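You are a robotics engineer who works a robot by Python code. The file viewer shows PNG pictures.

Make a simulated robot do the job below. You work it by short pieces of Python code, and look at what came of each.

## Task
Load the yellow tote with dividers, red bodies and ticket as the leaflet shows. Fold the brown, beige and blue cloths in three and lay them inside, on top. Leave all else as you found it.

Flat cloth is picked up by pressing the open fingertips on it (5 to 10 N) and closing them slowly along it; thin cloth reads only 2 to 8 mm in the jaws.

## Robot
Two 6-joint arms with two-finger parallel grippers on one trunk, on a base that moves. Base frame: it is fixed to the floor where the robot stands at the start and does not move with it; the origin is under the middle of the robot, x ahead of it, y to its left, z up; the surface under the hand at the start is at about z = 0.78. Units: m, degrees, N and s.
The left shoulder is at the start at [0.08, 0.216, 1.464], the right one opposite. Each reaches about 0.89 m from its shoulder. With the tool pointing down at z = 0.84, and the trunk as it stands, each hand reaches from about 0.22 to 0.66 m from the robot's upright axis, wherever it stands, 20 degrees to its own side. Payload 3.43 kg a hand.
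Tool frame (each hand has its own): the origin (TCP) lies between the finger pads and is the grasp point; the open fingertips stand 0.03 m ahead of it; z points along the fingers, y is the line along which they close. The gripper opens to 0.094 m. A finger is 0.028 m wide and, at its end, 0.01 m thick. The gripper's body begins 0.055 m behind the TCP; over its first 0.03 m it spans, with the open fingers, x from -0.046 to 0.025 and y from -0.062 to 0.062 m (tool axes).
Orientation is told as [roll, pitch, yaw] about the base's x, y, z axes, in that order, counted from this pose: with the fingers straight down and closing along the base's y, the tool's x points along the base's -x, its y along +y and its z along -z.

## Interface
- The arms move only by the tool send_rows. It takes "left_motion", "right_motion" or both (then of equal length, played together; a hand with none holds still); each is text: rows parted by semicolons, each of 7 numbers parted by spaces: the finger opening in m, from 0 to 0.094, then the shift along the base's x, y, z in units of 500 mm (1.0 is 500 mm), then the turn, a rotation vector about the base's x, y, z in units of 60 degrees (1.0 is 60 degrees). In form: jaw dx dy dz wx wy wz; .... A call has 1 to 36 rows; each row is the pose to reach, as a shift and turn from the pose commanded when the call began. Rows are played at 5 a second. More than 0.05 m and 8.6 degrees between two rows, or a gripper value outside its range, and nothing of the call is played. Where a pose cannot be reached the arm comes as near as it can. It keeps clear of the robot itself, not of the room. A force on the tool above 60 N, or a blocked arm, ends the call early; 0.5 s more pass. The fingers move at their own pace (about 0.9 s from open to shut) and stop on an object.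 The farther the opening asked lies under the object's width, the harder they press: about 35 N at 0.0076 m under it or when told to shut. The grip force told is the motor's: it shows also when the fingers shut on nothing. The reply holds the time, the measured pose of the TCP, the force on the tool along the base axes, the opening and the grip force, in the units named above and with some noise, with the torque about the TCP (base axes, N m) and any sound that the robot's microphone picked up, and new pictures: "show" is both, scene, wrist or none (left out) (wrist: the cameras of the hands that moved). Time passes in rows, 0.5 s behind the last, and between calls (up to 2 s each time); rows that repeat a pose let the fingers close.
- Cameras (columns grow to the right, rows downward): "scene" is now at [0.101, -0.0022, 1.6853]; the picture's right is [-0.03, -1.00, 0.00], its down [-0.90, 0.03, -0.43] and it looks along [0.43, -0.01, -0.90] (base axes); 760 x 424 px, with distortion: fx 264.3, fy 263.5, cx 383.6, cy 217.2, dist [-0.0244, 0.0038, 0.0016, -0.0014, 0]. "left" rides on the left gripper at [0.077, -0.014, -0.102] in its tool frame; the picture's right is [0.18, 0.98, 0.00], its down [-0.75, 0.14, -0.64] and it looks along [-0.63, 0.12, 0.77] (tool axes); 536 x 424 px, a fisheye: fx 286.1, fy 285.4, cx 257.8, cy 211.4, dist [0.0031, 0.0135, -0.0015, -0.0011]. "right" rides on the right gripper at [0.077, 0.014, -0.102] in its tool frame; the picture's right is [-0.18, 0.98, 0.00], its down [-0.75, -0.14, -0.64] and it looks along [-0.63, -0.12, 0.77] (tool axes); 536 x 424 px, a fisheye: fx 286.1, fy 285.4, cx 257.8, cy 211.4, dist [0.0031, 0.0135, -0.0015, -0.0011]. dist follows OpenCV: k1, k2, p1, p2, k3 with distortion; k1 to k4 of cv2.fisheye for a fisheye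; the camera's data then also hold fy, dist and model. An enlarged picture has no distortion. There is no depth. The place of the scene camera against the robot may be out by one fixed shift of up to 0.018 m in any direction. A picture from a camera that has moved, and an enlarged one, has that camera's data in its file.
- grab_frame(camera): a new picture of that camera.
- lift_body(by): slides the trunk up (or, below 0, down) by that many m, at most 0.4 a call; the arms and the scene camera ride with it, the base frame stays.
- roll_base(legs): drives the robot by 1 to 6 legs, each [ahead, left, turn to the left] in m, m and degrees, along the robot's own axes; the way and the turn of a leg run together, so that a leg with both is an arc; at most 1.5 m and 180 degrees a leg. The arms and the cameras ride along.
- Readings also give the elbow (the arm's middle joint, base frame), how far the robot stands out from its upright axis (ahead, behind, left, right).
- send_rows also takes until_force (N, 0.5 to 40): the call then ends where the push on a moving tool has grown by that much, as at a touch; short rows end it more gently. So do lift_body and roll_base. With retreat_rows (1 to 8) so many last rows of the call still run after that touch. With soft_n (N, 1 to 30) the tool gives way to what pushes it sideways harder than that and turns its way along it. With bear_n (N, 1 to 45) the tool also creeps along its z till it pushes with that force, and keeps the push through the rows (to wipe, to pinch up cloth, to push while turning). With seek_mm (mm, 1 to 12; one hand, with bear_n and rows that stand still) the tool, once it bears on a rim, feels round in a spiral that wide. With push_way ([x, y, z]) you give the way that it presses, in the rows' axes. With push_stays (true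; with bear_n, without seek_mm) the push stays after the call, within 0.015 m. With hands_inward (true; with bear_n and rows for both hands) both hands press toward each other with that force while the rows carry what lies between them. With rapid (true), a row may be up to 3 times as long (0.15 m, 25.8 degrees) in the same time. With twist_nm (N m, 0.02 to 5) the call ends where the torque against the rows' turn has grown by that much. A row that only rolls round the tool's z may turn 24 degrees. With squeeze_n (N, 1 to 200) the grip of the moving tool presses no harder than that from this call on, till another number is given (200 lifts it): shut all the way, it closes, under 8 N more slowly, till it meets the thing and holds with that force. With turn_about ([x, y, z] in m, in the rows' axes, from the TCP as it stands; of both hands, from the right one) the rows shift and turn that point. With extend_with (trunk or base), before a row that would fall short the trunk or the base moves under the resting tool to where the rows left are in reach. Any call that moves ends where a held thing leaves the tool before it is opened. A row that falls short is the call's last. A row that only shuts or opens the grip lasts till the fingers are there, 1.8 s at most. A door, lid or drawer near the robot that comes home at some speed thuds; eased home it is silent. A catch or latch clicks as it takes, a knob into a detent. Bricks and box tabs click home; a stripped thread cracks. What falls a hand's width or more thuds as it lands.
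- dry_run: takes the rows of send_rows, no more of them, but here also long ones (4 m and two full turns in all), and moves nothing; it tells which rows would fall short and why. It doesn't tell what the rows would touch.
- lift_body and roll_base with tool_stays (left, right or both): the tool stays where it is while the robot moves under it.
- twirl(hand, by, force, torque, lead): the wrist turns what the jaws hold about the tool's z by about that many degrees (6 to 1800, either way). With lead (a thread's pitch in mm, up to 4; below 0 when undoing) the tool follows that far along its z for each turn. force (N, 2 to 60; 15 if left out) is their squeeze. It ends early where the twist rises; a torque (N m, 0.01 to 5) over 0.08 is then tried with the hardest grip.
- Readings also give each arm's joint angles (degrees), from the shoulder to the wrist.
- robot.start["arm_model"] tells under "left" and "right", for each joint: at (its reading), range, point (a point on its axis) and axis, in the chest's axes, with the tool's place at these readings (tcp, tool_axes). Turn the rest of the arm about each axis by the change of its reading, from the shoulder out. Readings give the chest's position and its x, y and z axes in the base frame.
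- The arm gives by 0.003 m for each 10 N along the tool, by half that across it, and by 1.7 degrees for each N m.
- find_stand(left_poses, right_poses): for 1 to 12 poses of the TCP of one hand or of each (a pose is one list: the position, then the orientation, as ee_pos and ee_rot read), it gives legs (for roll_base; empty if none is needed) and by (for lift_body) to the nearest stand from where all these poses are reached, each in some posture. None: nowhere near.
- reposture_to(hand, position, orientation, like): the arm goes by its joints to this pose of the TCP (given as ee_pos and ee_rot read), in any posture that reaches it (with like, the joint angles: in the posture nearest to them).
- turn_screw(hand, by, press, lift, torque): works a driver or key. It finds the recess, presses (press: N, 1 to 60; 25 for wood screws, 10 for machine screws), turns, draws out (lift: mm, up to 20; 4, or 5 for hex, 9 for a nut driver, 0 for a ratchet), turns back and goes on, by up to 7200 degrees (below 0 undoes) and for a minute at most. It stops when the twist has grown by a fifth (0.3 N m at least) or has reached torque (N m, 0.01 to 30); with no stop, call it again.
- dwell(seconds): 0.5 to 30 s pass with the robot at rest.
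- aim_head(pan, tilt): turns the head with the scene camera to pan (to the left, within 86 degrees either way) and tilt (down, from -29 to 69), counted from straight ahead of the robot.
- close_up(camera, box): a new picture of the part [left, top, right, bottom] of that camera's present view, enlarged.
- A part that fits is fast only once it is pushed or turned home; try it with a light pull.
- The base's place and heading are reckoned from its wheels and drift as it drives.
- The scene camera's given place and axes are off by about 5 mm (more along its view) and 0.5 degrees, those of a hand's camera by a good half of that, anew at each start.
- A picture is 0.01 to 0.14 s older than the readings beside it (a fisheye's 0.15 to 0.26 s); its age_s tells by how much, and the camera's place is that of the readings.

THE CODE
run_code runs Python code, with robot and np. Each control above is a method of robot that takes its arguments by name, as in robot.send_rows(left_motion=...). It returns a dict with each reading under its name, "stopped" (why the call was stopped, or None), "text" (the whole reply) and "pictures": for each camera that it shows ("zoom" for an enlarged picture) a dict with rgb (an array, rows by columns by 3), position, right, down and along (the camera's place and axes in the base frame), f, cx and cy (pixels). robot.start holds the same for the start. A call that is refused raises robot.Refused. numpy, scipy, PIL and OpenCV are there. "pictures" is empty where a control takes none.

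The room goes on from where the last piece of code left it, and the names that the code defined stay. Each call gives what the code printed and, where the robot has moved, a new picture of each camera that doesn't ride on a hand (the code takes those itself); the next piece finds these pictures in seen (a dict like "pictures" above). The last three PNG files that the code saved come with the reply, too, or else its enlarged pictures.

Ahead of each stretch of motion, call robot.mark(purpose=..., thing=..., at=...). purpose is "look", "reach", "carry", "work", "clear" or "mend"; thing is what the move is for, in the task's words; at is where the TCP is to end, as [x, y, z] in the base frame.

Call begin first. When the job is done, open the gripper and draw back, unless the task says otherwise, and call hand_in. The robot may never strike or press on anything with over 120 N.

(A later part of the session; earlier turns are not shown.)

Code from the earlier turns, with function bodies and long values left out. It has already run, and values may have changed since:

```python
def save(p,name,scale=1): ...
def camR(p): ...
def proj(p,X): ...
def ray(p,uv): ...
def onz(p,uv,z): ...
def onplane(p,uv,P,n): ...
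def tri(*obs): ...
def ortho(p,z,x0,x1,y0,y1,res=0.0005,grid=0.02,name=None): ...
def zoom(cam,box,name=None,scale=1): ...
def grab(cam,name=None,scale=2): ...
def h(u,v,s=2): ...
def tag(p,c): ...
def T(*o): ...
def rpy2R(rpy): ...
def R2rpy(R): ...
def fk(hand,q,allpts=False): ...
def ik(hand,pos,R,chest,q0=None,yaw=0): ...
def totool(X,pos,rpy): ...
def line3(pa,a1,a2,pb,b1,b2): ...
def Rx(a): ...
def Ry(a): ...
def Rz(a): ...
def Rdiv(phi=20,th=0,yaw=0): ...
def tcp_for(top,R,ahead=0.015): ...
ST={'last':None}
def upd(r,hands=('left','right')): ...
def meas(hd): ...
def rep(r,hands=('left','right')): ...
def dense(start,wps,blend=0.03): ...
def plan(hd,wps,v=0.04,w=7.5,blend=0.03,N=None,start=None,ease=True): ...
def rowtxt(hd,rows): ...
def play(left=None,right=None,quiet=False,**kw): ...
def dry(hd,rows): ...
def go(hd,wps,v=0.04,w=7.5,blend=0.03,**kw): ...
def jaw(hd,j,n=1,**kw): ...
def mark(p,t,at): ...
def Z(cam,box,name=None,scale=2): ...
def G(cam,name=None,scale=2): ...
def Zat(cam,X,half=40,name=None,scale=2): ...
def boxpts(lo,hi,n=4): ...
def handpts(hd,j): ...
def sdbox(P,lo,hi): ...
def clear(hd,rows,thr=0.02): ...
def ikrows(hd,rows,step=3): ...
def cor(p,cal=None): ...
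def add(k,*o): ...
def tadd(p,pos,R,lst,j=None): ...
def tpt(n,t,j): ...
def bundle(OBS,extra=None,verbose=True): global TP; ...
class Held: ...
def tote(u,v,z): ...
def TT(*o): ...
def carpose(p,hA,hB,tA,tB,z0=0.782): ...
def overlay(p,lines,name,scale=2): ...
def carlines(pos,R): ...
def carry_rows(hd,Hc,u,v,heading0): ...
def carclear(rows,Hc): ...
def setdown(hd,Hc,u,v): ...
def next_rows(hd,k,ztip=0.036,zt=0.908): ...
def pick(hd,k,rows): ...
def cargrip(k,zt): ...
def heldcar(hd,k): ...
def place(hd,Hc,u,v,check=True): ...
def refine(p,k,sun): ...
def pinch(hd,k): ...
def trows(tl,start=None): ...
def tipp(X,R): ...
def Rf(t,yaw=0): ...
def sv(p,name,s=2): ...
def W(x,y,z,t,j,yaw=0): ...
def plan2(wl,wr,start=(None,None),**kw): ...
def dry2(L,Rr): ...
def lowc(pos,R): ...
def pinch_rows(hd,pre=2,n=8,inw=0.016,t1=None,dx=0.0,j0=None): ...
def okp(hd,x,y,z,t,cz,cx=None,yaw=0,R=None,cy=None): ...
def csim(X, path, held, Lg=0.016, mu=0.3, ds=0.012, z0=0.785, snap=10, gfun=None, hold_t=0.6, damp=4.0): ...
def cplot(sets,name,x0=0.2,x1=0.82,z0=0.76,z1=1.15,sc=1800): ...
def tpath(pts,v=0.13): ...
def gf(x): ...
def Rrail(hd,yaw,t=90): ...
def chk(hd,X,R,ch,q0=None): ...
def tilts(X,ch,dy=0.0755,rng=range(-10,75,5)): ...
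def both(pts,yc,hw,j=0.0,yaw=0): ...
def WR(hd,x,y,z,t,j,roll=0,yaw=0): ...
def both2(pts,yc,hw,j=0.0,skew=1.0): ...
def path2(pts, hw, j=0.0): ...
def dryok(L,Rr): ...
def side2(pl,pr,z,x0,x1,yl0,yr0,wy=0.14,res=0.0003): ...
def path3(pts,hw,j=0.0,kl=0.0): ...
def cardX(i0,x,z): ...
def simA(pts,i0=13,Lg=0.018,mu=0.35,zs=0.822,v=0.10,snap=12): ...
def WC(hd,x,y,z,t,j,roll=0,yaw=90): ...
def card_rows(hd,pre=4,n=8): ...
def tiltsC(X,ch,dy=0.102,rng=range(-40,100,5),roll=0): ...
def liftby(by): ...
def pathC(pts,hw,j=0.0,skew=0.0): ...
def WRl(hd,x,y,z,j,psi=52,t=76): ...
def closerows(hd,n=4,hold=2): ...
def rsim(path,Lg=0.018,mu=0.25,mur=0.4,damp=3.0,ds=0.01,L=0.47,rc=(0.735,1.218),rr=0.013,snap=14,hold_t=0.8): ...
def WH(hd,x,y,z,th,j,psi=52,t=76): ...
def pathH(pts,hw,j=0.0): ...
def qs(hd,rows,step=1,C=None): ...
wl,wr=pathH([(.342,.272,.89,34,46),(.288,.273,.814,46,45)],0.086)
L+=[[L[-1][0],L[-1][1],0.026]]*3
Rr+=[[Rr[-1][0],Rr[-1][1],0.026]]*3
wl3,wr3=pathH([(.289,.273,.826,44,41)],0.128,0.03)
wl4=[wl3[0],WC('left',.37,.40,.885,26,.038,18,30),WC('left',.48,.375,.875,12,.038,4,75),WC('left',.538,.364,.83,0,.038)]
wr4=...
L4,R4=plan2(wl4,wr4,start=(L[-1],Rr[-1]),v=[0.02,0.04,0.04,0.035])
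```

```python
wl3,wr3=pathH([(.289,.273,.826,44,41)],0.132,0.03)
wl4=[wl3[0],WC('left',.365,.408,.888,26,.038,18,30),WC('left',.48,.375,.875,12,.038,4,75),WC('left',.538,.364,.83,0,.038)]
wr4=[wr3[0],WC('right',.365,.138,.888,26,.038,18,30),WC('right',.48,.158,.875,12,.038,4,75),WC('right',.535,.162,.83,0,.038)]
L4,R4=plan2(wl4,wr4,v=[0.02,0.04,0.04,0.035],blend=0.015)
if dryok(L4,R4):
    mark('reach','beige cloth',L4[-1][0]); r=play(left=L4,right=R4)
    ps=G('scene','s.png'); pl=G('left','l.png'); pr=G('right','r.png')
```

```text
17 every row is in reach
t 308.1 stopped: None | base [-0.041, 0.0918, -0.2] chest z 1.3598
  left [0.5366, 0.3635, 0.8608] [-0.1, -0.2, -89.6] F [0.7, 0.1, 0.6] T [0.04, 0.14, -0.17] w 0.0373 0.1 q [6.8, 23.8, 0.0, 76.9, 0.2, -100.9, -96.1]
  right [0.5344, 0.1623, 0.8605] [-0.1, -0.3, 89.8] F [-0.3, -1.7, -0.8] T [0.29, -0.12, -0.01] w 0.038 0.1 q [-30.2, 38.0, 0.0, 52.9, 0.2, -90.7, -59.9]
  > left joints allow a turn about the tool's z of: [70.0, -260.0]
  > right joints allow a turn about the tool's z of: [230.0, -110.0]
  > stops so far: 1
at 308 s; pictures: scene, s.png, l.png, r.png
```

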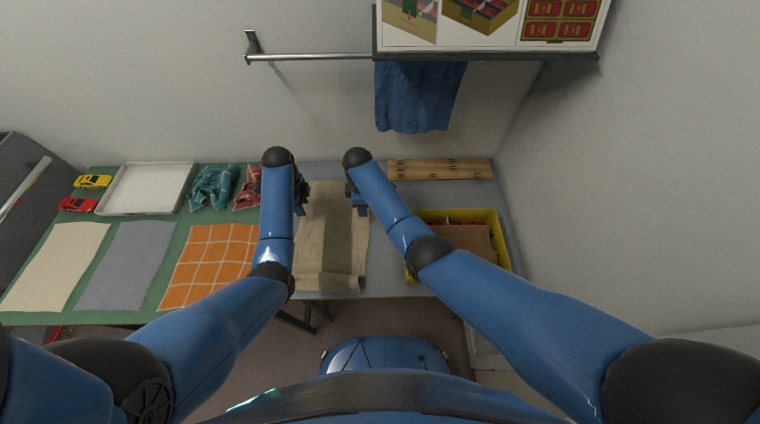

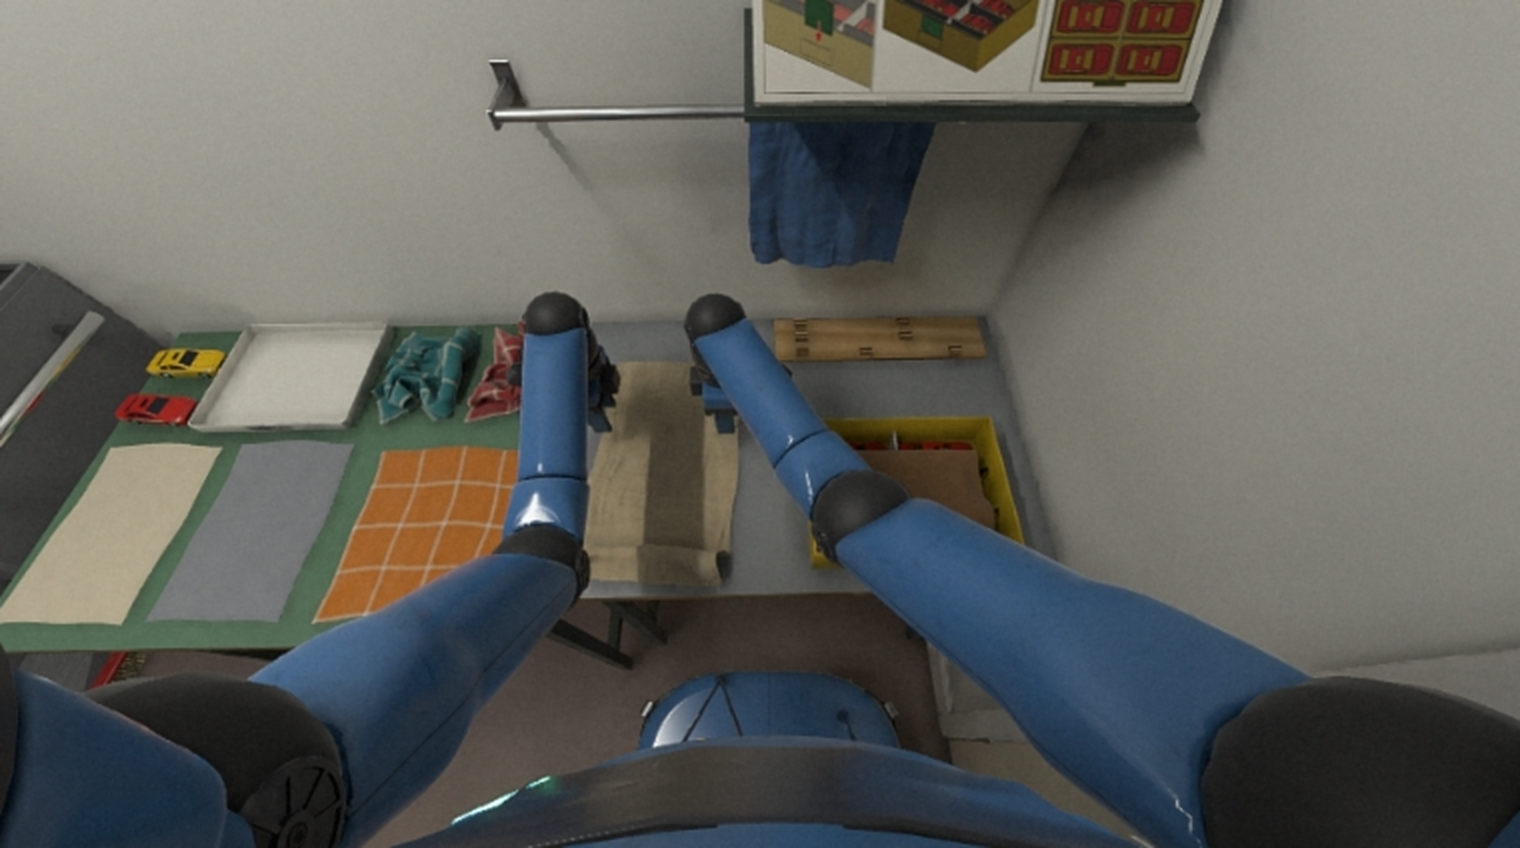

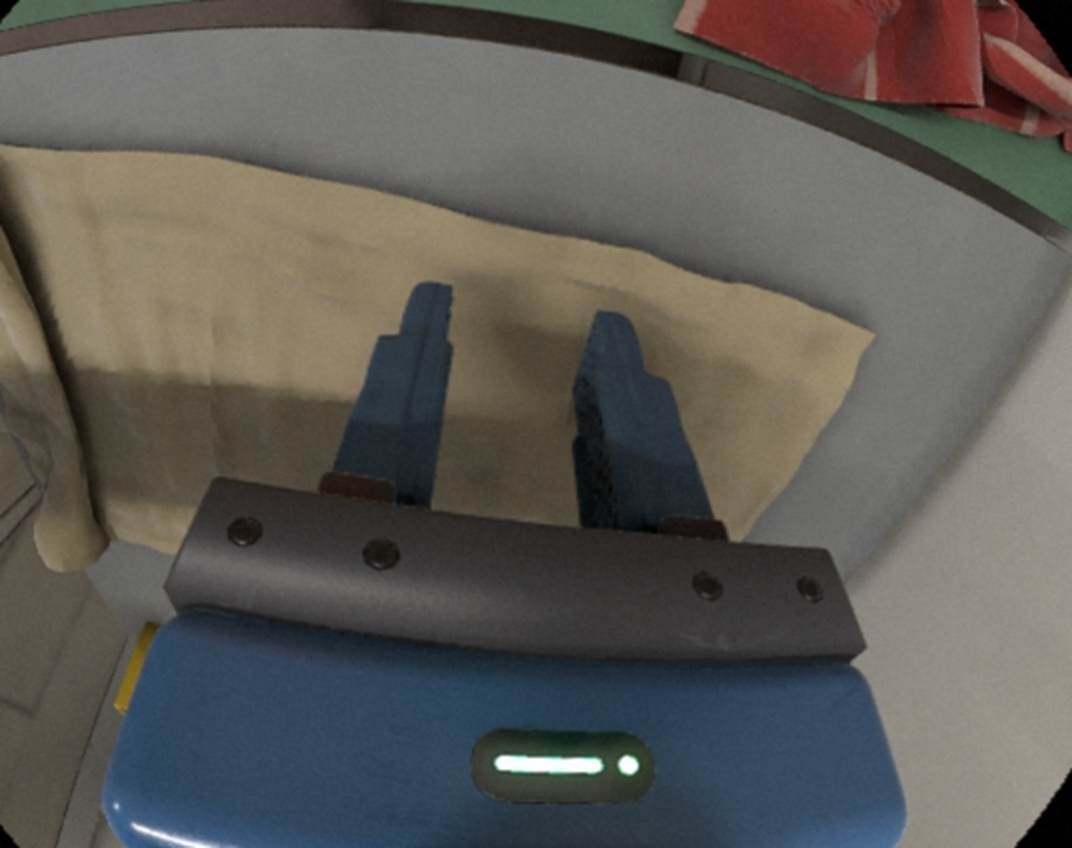

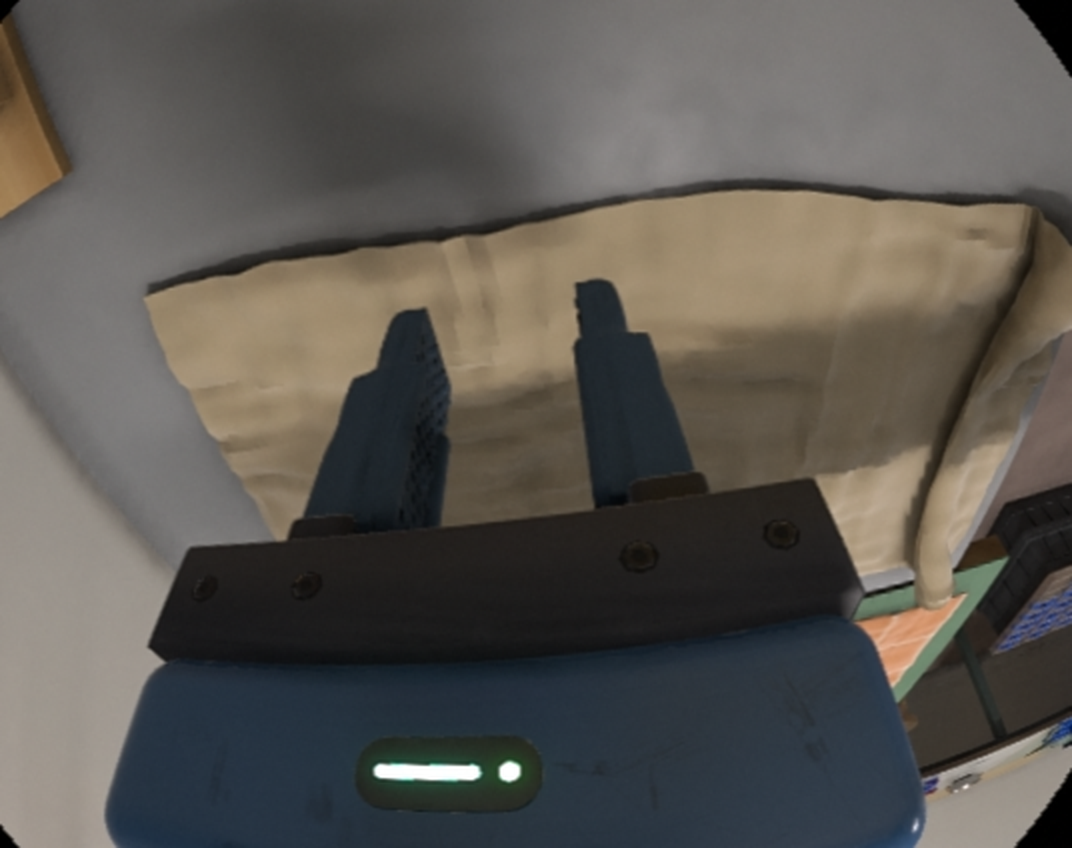

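```python
for uv in ((875,335),(740,284),(640,250),(520,228),(400,196),(220,157)): print('L',onz(cor(pl),h(*uv),0.785).round(4))
for uv in ((146,298),(270,263),(440,240),(520,226),(640,200),(750,190),(1025,205)): print('R',onz(cor(pr),h(*uv),0.785).round(4))
a=Z('scene',[280,250,390,310],'a.png')
```

```text
L [0.6865 0.3732 0.785 ]
L [0.6162 0.378  0.785 ]
L [0.5755 0.3813 0.785 ]
L [0.5337 0.3804 0.785 ]
L [0.4928 0.385  0.785 ]
L [0.4281 0.3929 0.785 ]
R [0.6791 0.1407 0.785 ]
R [0.6183 0.1423 0.785 ]
R [0.5556 0.1489 0.785 ]
R [0.5284 0.1492 0.785 ]
R [0.4881 0.1463 0.785 ]
R [0.4498 0.1466 0.785 ]
R [0.3194 0.1558 0.785 ]
at 308 s; pictures: a.png
```

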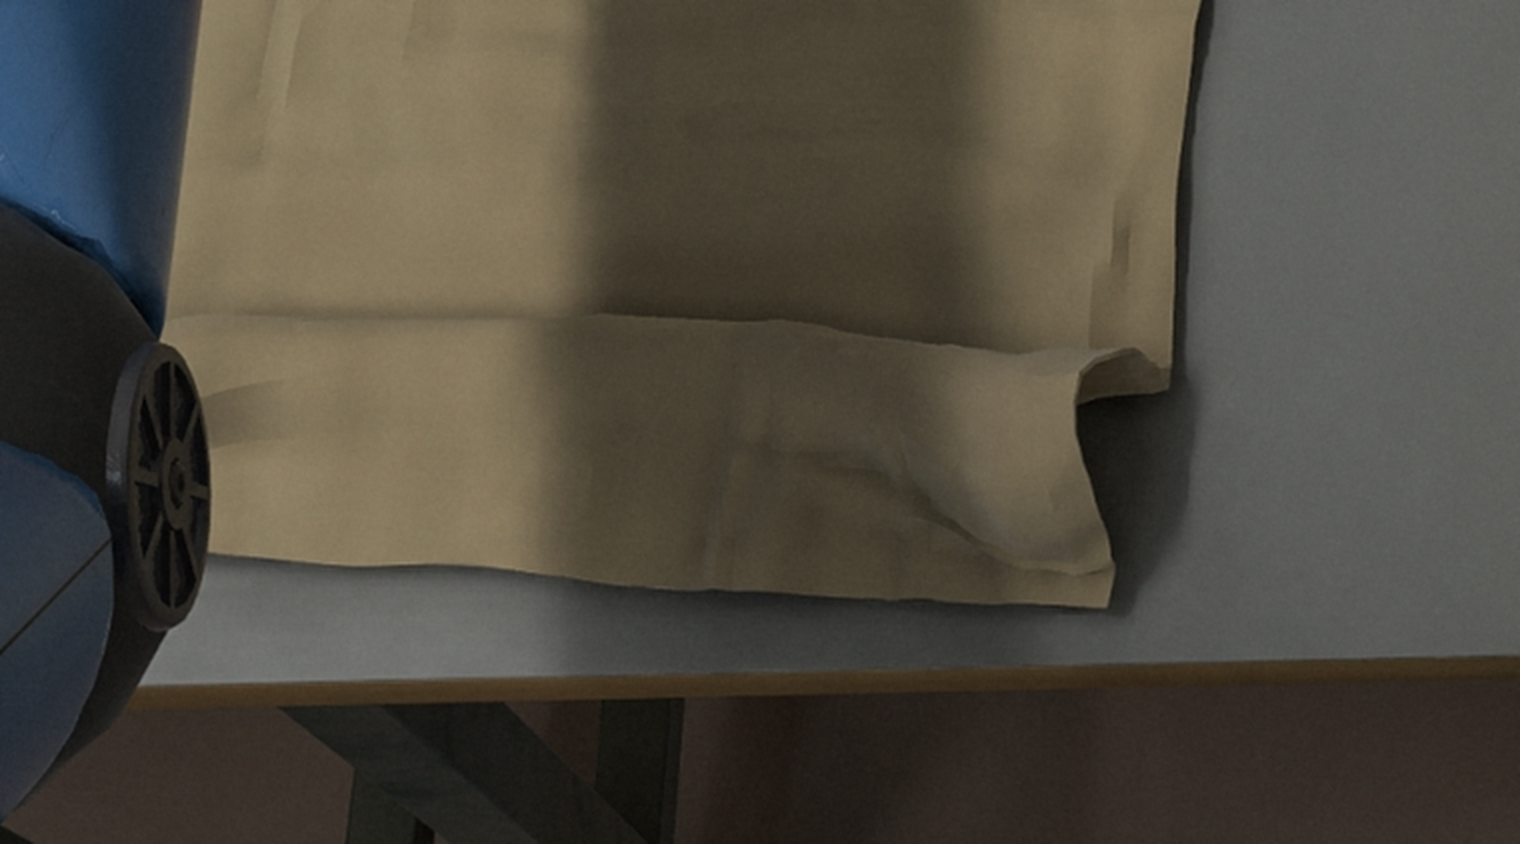

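```python
L,Rr=plan2([WC('left',.5375,.3635,.788,0,.038)],[WC('right',.531,.1655,.788,0,.038)],v=0.02)
mark('reach','beige cloth',L[-1][0]); r=play(left=L,right=Rr,quiet=True)
print(r['stopped'],r['left_force'],r['right_force'])
r=play(left=card_rows('left'),right=card_rows('right'),bear_n=8,push_way=[0,0,-1],squeeze_n=30)
pl=G('left','l.png'); pr=G('right','r.png')
```

```text
None [1.8, -0.1, 2.5] [-0.2, -2.4, -0.8]
t 314.5 stopped: None | base [-0.041, 0.0918, -0.2] chest z 1.3599
  left [0.5375, 0.3629, 0.8115] [0.0, 0.0, -89.9] F [1.1, -0.6, 8.6] T [0.15, 0.1, -0.28] w 0.0023 35.0 q [6.7, 24.2, 0.0, 67.3, 0.0, -91.6, -96.2]
  right [0.5306, 0.1664, 0.8117] [-0.6, -0.2, 89.7] F [0.8, -4.2, 7.2] T [0.33, -0.25, 0.0] w 0.002 34.8 q [-30.8, 40.6, 0.0, 39.2, -0.1, -79.2, -59.1]
  > left joints allow a turn about the tool's z of: [70.0, -260.0]
  > right joints allow a turn about the tool's z of: [230.0, -110.0]
  > stops so far: 1
at 315 s; pictures: scene, l.png, r.png
```

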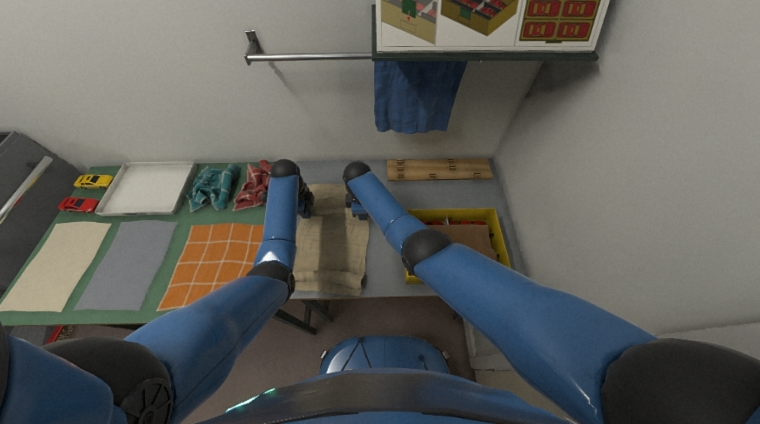

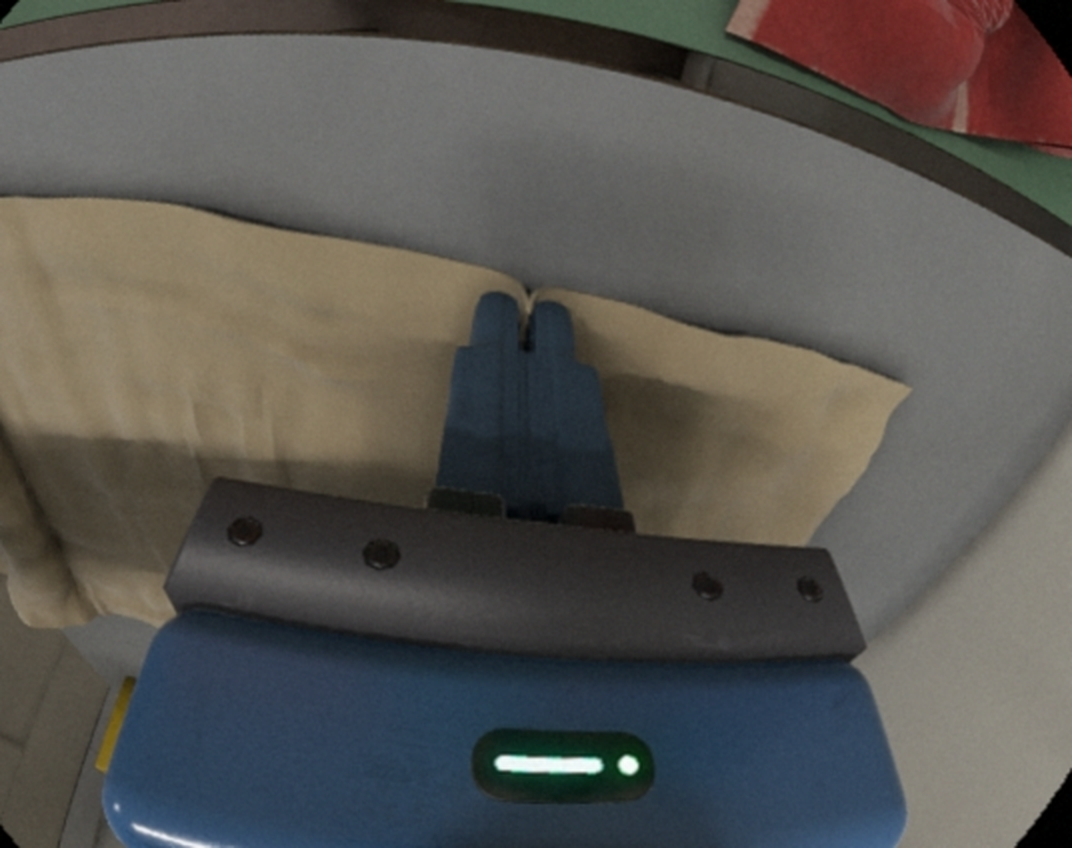

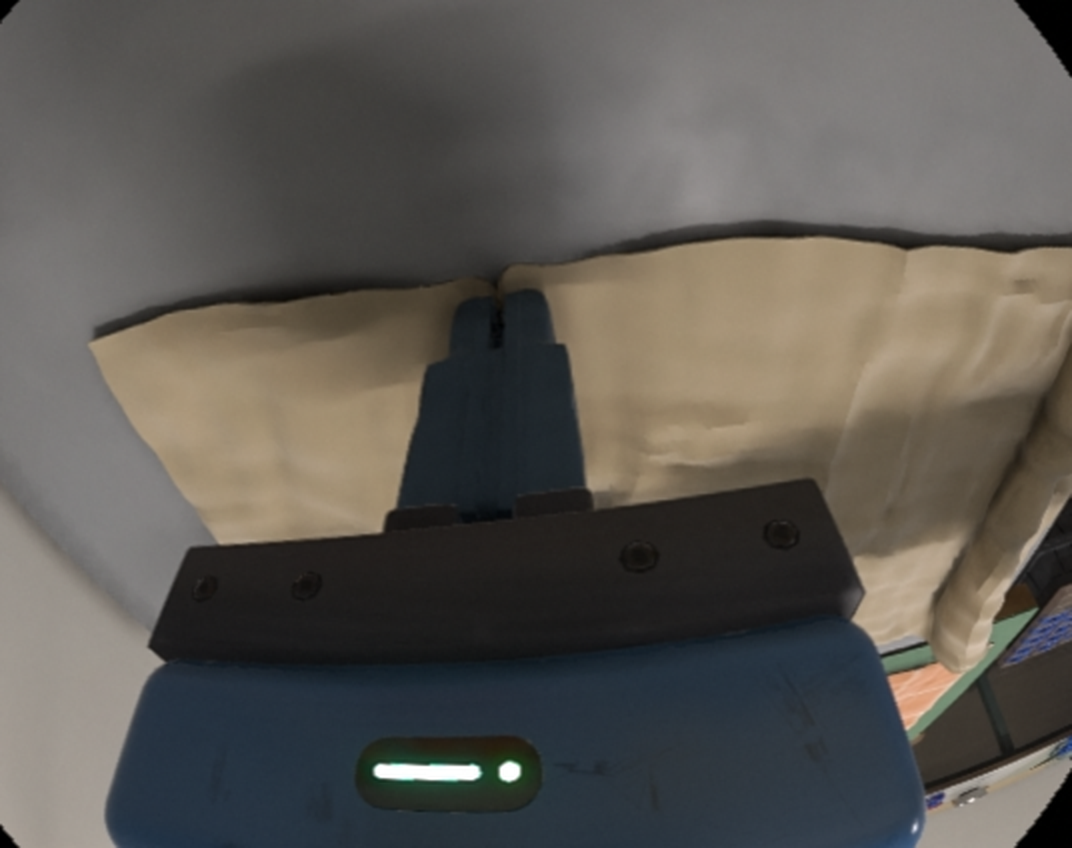

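```python
yc=-0.116;hw=0.099;yb=0.2647
mark('carry','beige cloth',[.49,yc+hw,1.22])
liftby(0.09)
wl,wr=pathC([(.53,yb,.99,14),(.515,yb-.005,1.145,34),(.505,.12,1.202,43),(.503,yc,1.198,43)],hw)
L,Rr=plan2(wl,wr,v=[0.035,0.035,0.032,0.028])
if dryok(L,Rr):
    r=play(left=L,right=Rr)
    ps=G('scene','s.png'); pl=G('left','l.png'); pr=G('right','r.png')
```

```text
22 every row is in reach
t 321.1 stopped: None | base [-0.041, 0.0918, -0.2] chest z 1.4498
  left [0.4822, -0.0165, 1.2152] [42.6, -0.1, -90.0] F [2.0, -2.6, 0.2] T [0.27, 0.27, 0.19] w 0.0023 34.9 q [-46.8, 28.8, 0.0, 110.4, -30.8, -104.7, -60.3]
  right [0.4822, -0.2161, 1.2143] [-42.5, 0.2, 90.1] F [-2.8, 1.3, -3.0] T [-0.09, -0.58, -0.13] w 0.002 34.6 q [16.6, 14.7, 0.0, 135.5, 11.9, -108.5, -99.1]
  > left joints allow a turn about the tool's z of: [110.0, -230.0]
  > right joints allow a turn about the tool's z of: [270.0, -70.0]
  > stops so far: 1
at 322 s; pictures: scene, s.png, l.png, r.png
```

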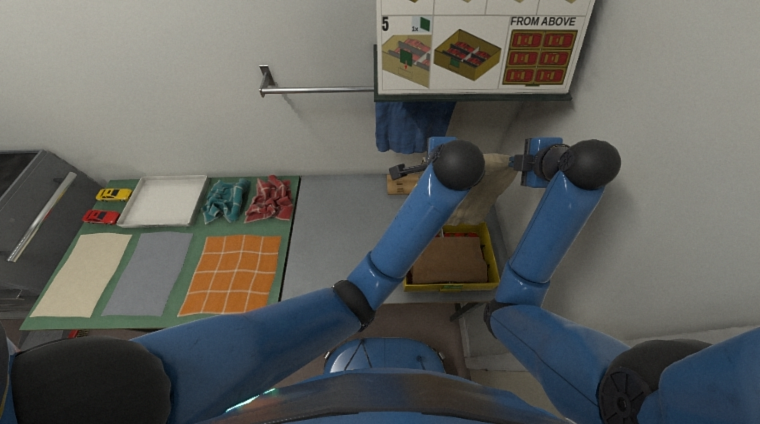

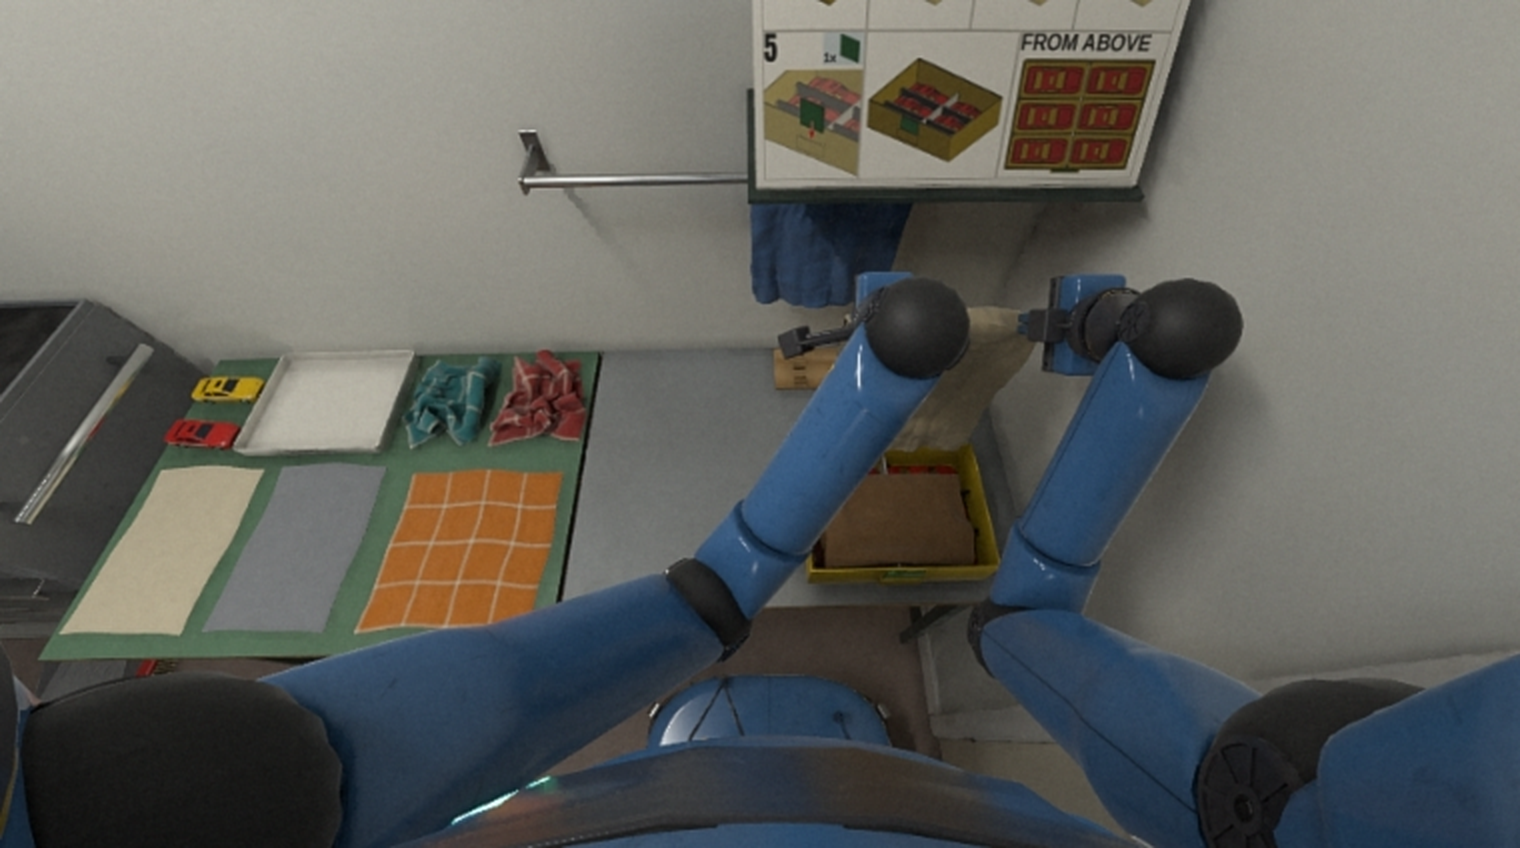

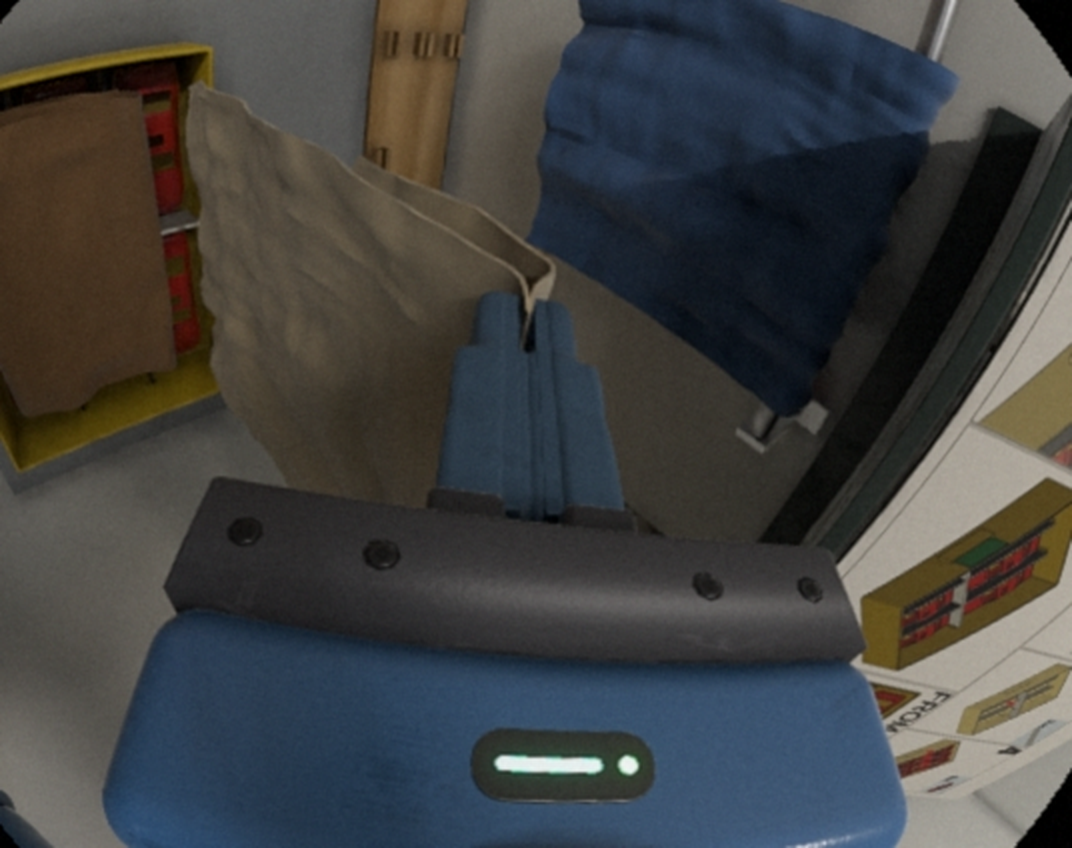

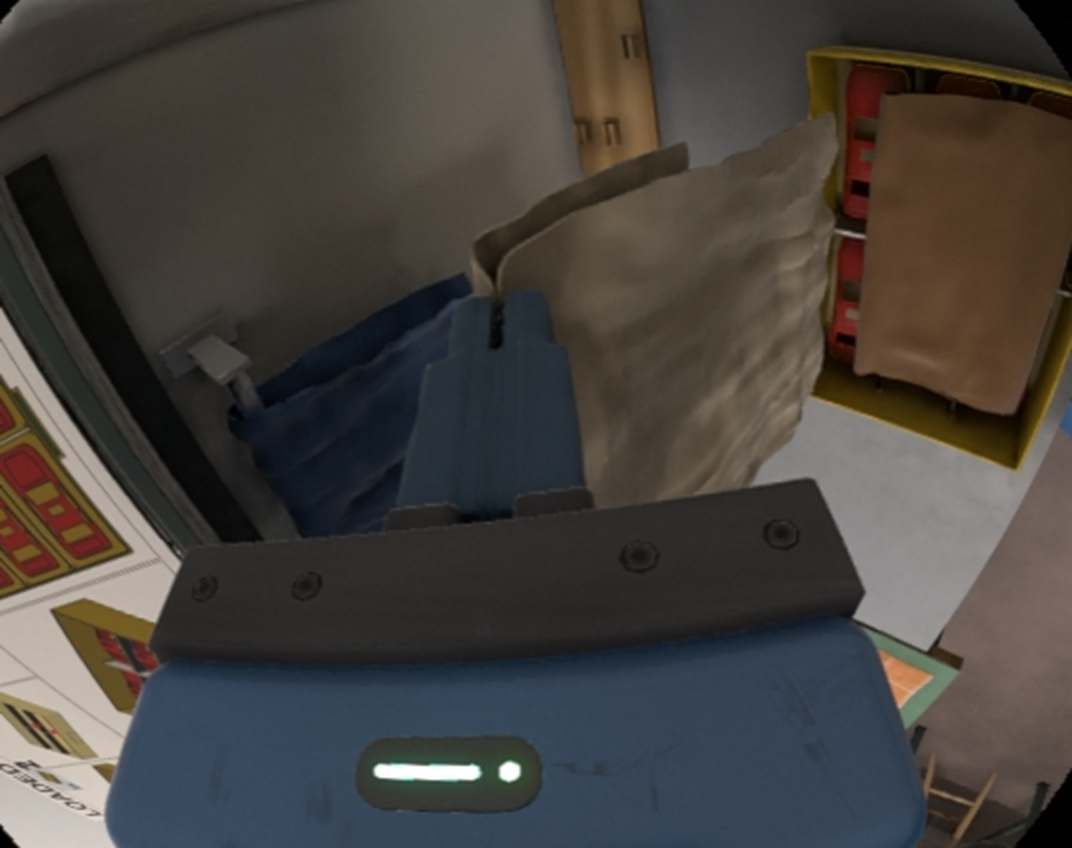

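```python
a=Z('left',[60,20,180,220],'a.png'); b=Z('right',[330,30,460,250],'b.png'); c=Z('scene',[420,200,520,260],'c.png')
```

```text
at 322 s; pictures: a.png, b.png, c.png
```

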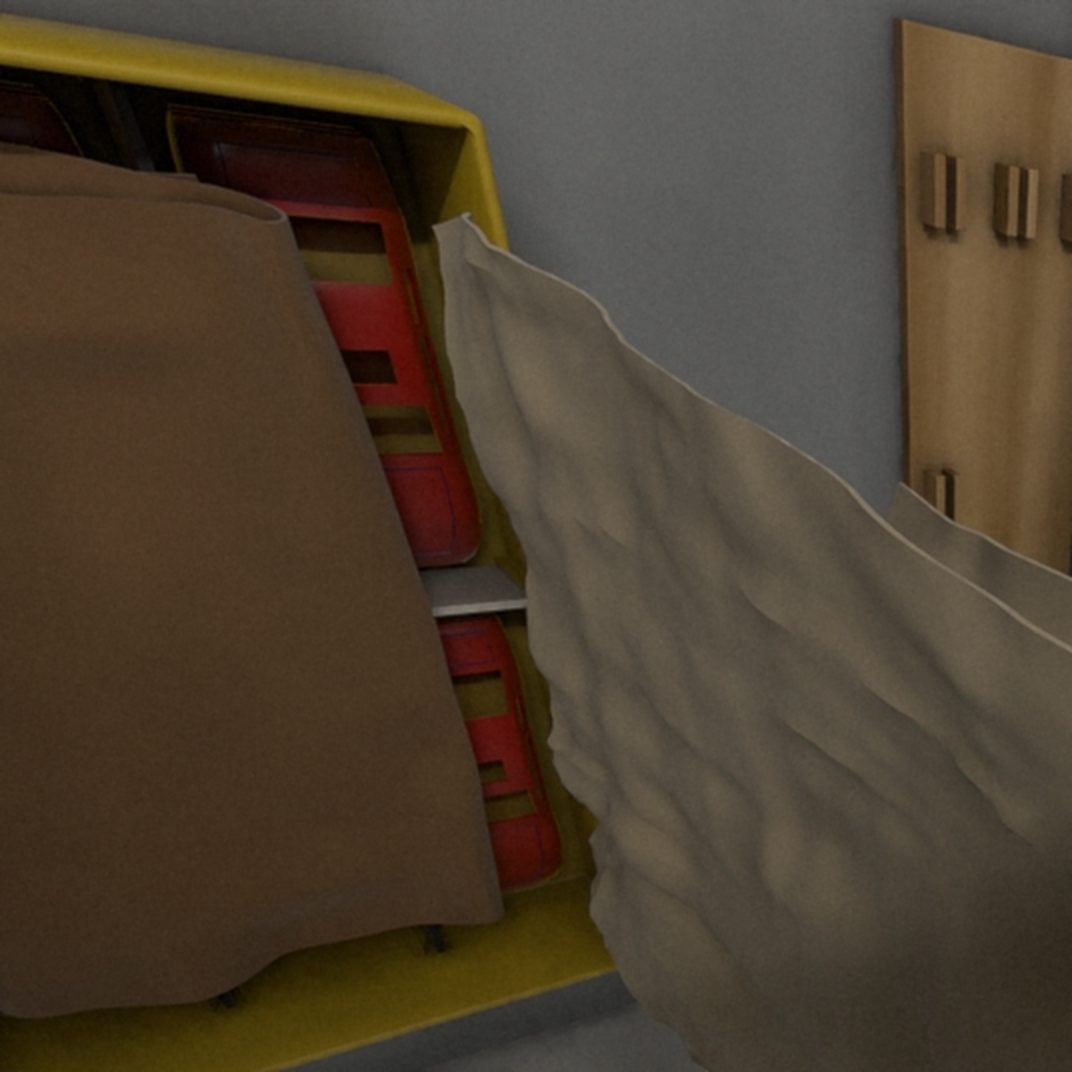

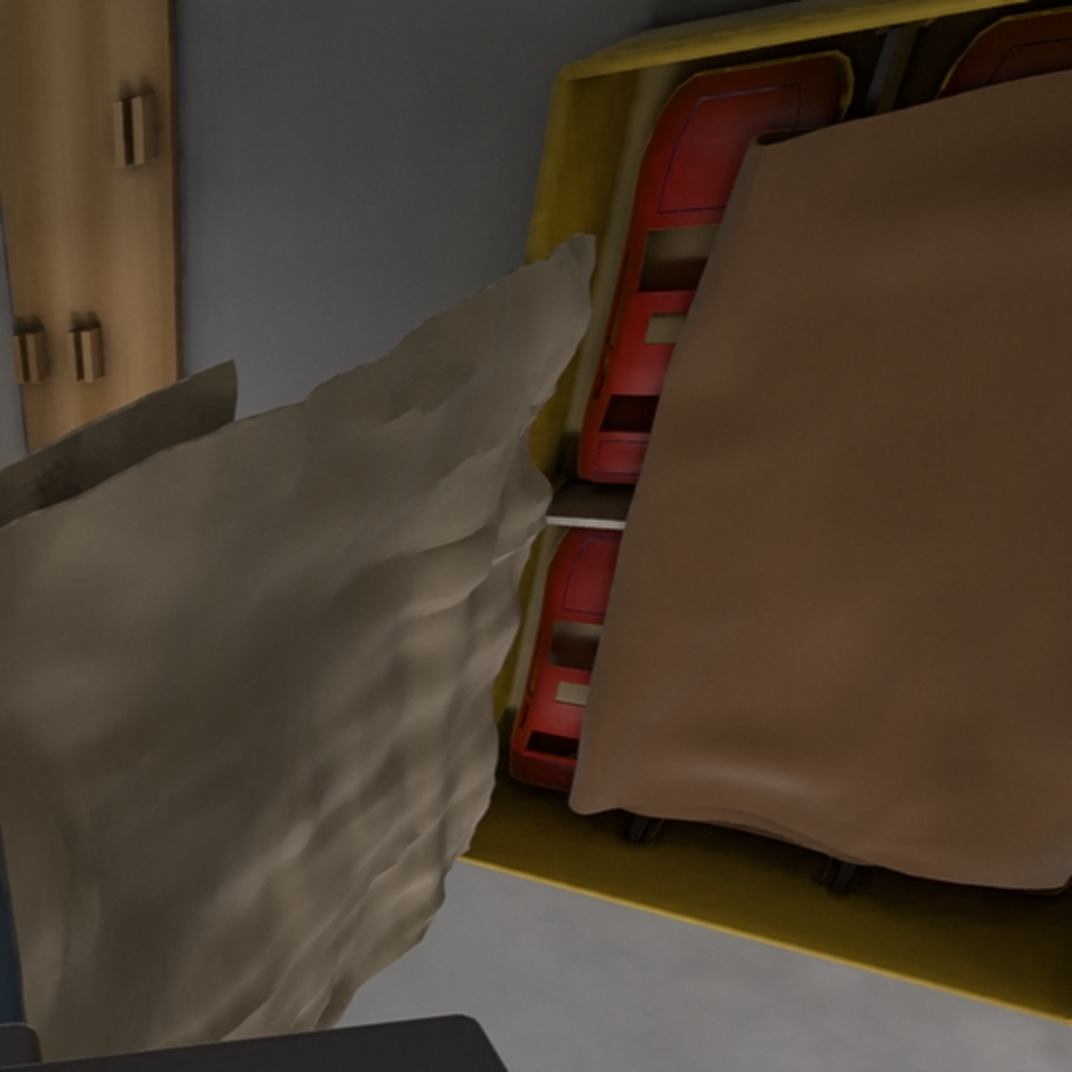

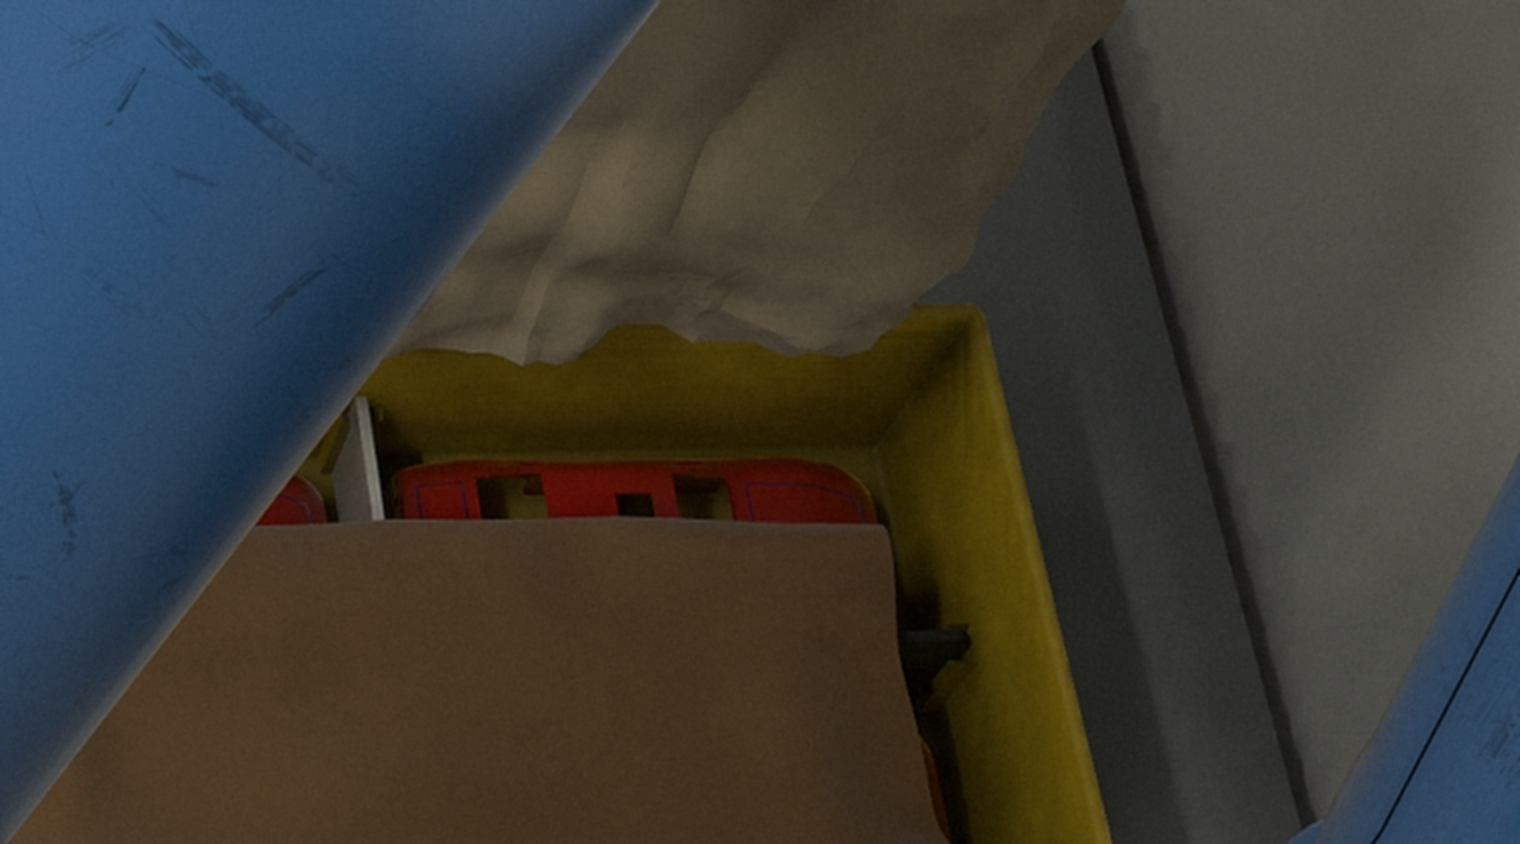

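```python
print('right corner',TT((b,594,238),(c,874,348)))
print('left corner',TT((a,434,228),(b,425,940)))
print('brown far right',TT((b,757,140),(c,886,527),(a,503,915)))
print('brown far left',TT((a,288,218),(b,572,805)))
for p,u,v in ((a,434,228),(a,900,484)):
    for x in (0.50,0.51,0.52):
        o,d=cor(p)['position'],ray(cor(p),h(u,v)); d=d[1] if isinstance(d,tuple) else d
        print(x,(np.array(o)+d*(x-o[0])/d[0]).round(3))
for z in (0.87,0.88,0.89,0.90): print(z,onz(cor(a),h(434,228),z).round(3),onz(cor(b),h(594,238),z).round(3))
```

```text
right corner (array([ 0.4943, -0.2213,  0.8884]), [0.0005, 0.0005])
left corner (array([0.4824, 0.0187, 0.9394]), [0.0037, 0.0037])
brown far right (array([ 0.47  , -0.2344,  0.838 ]), [0.0005, 0.0013, 0.001])
brown far left (array([0.4654, 0.0039, 0.8425]), [0.0015, 0.0015])
0.5 [0.5   0.006 0.849]
0.51 [0.51  0.    0.807]
0.52 [ 0.52  -0.006  0.765]
0.5 [0.5   0.013 1.106]
0.51 [0.51  0.008 1.089]
0.52 [0.52  0.003 1.071]
0.87 [0.495 0.009 0.87 ] [ 0.499 -0.218  0.87 ]
0.88 [0.493 0.011 0.88 ] [ 0.497 -0.219  0.88 ]
0.89 [0.49  0.012 0.89 ] [ 0.494 -0.221  0.89 ]
0.9 [0.488 0.013 0.9  ] [ 0.492 -0.223  0.9  ]
at 322 s; pictures: none, as the robot has not moved
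```

```python
yc=-0.118
P1=[(.491,1.172,42,0),(.480,1.142,40,2),(.347,1.008,21,6),(.337,.988,16,6),(.353,.968,11,6),(.394,.929,5,6)]
P2=[(.446,.876,-6,6),(.461,.854,-11,6)]
o=simA([(.503,1.198,43)]+[p[:3] for p in P1+P2],zs=0.835)
o0=simA([(.497,1.19,43),(.478,1.160,42),(.466,1.128,40),(.338,.995,21),(.328,.975,16),(.344,.955,11),(.385,.916,5),(.438,.862,-6),(.453,.840,-11)],zs=0.822)
wl,wr=pathC([(p[0],yc,*p[1:]) for p in P1],hw,skew=1.2)
L,Rr=plan2(wl,wr,v=0.02,blend=0.012)
if dryok(L,Rr):
    mark('work','beige cloth',L[-1][0]); r=play(left=L,right=Rr)
    ps=G('scene','s.png'); pl=G('left','l.png'); pr=G('right','r.png')
```

```text
end 0.488 fold1 0.333 (free third 0.156) hem 0.333 ridge 0.464 | short min x 0.333 long max x 0.488
end 0.474 fold1 0.320 (free third 0.156) hem 0.324 ridge 0.456 | short min x 0.324 long max x 0.474
19 every row is in reach
t 326.2 stopped: None | base [-0.041, 0.0919, -0.2] chest z 1.4498
  left [0.3887, -0.0156, 0.9543] [5.0, -6.0, -89.9] F [2.1, 0.9, 1.1] T [-0.18, 0.31, -0.12] w 0.0023 35.2 q [-42.3, 15.2, 0.0, 90.1, 1.0, -97.5, -46.9]
  right [0.393, -0.2211, 0.9531] [-4.6, -6.0, 90.1] F [-1.2, -1.5, -2.9] T [0.33, -0.29, -0.03] w 0.0018 35.0 q [19.2, 1.3, 0.0, 107.7, 7.5, -106.4, -107.1]
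  > left joints allow a turn about the tool's z of: [120.0, -220.0]
  > right joints allow a turn about the tool's z of: [280.0, -60.0]
  > stops so far: 1
at 327 s; pictures: scene, s.png, l.png, r.png
```

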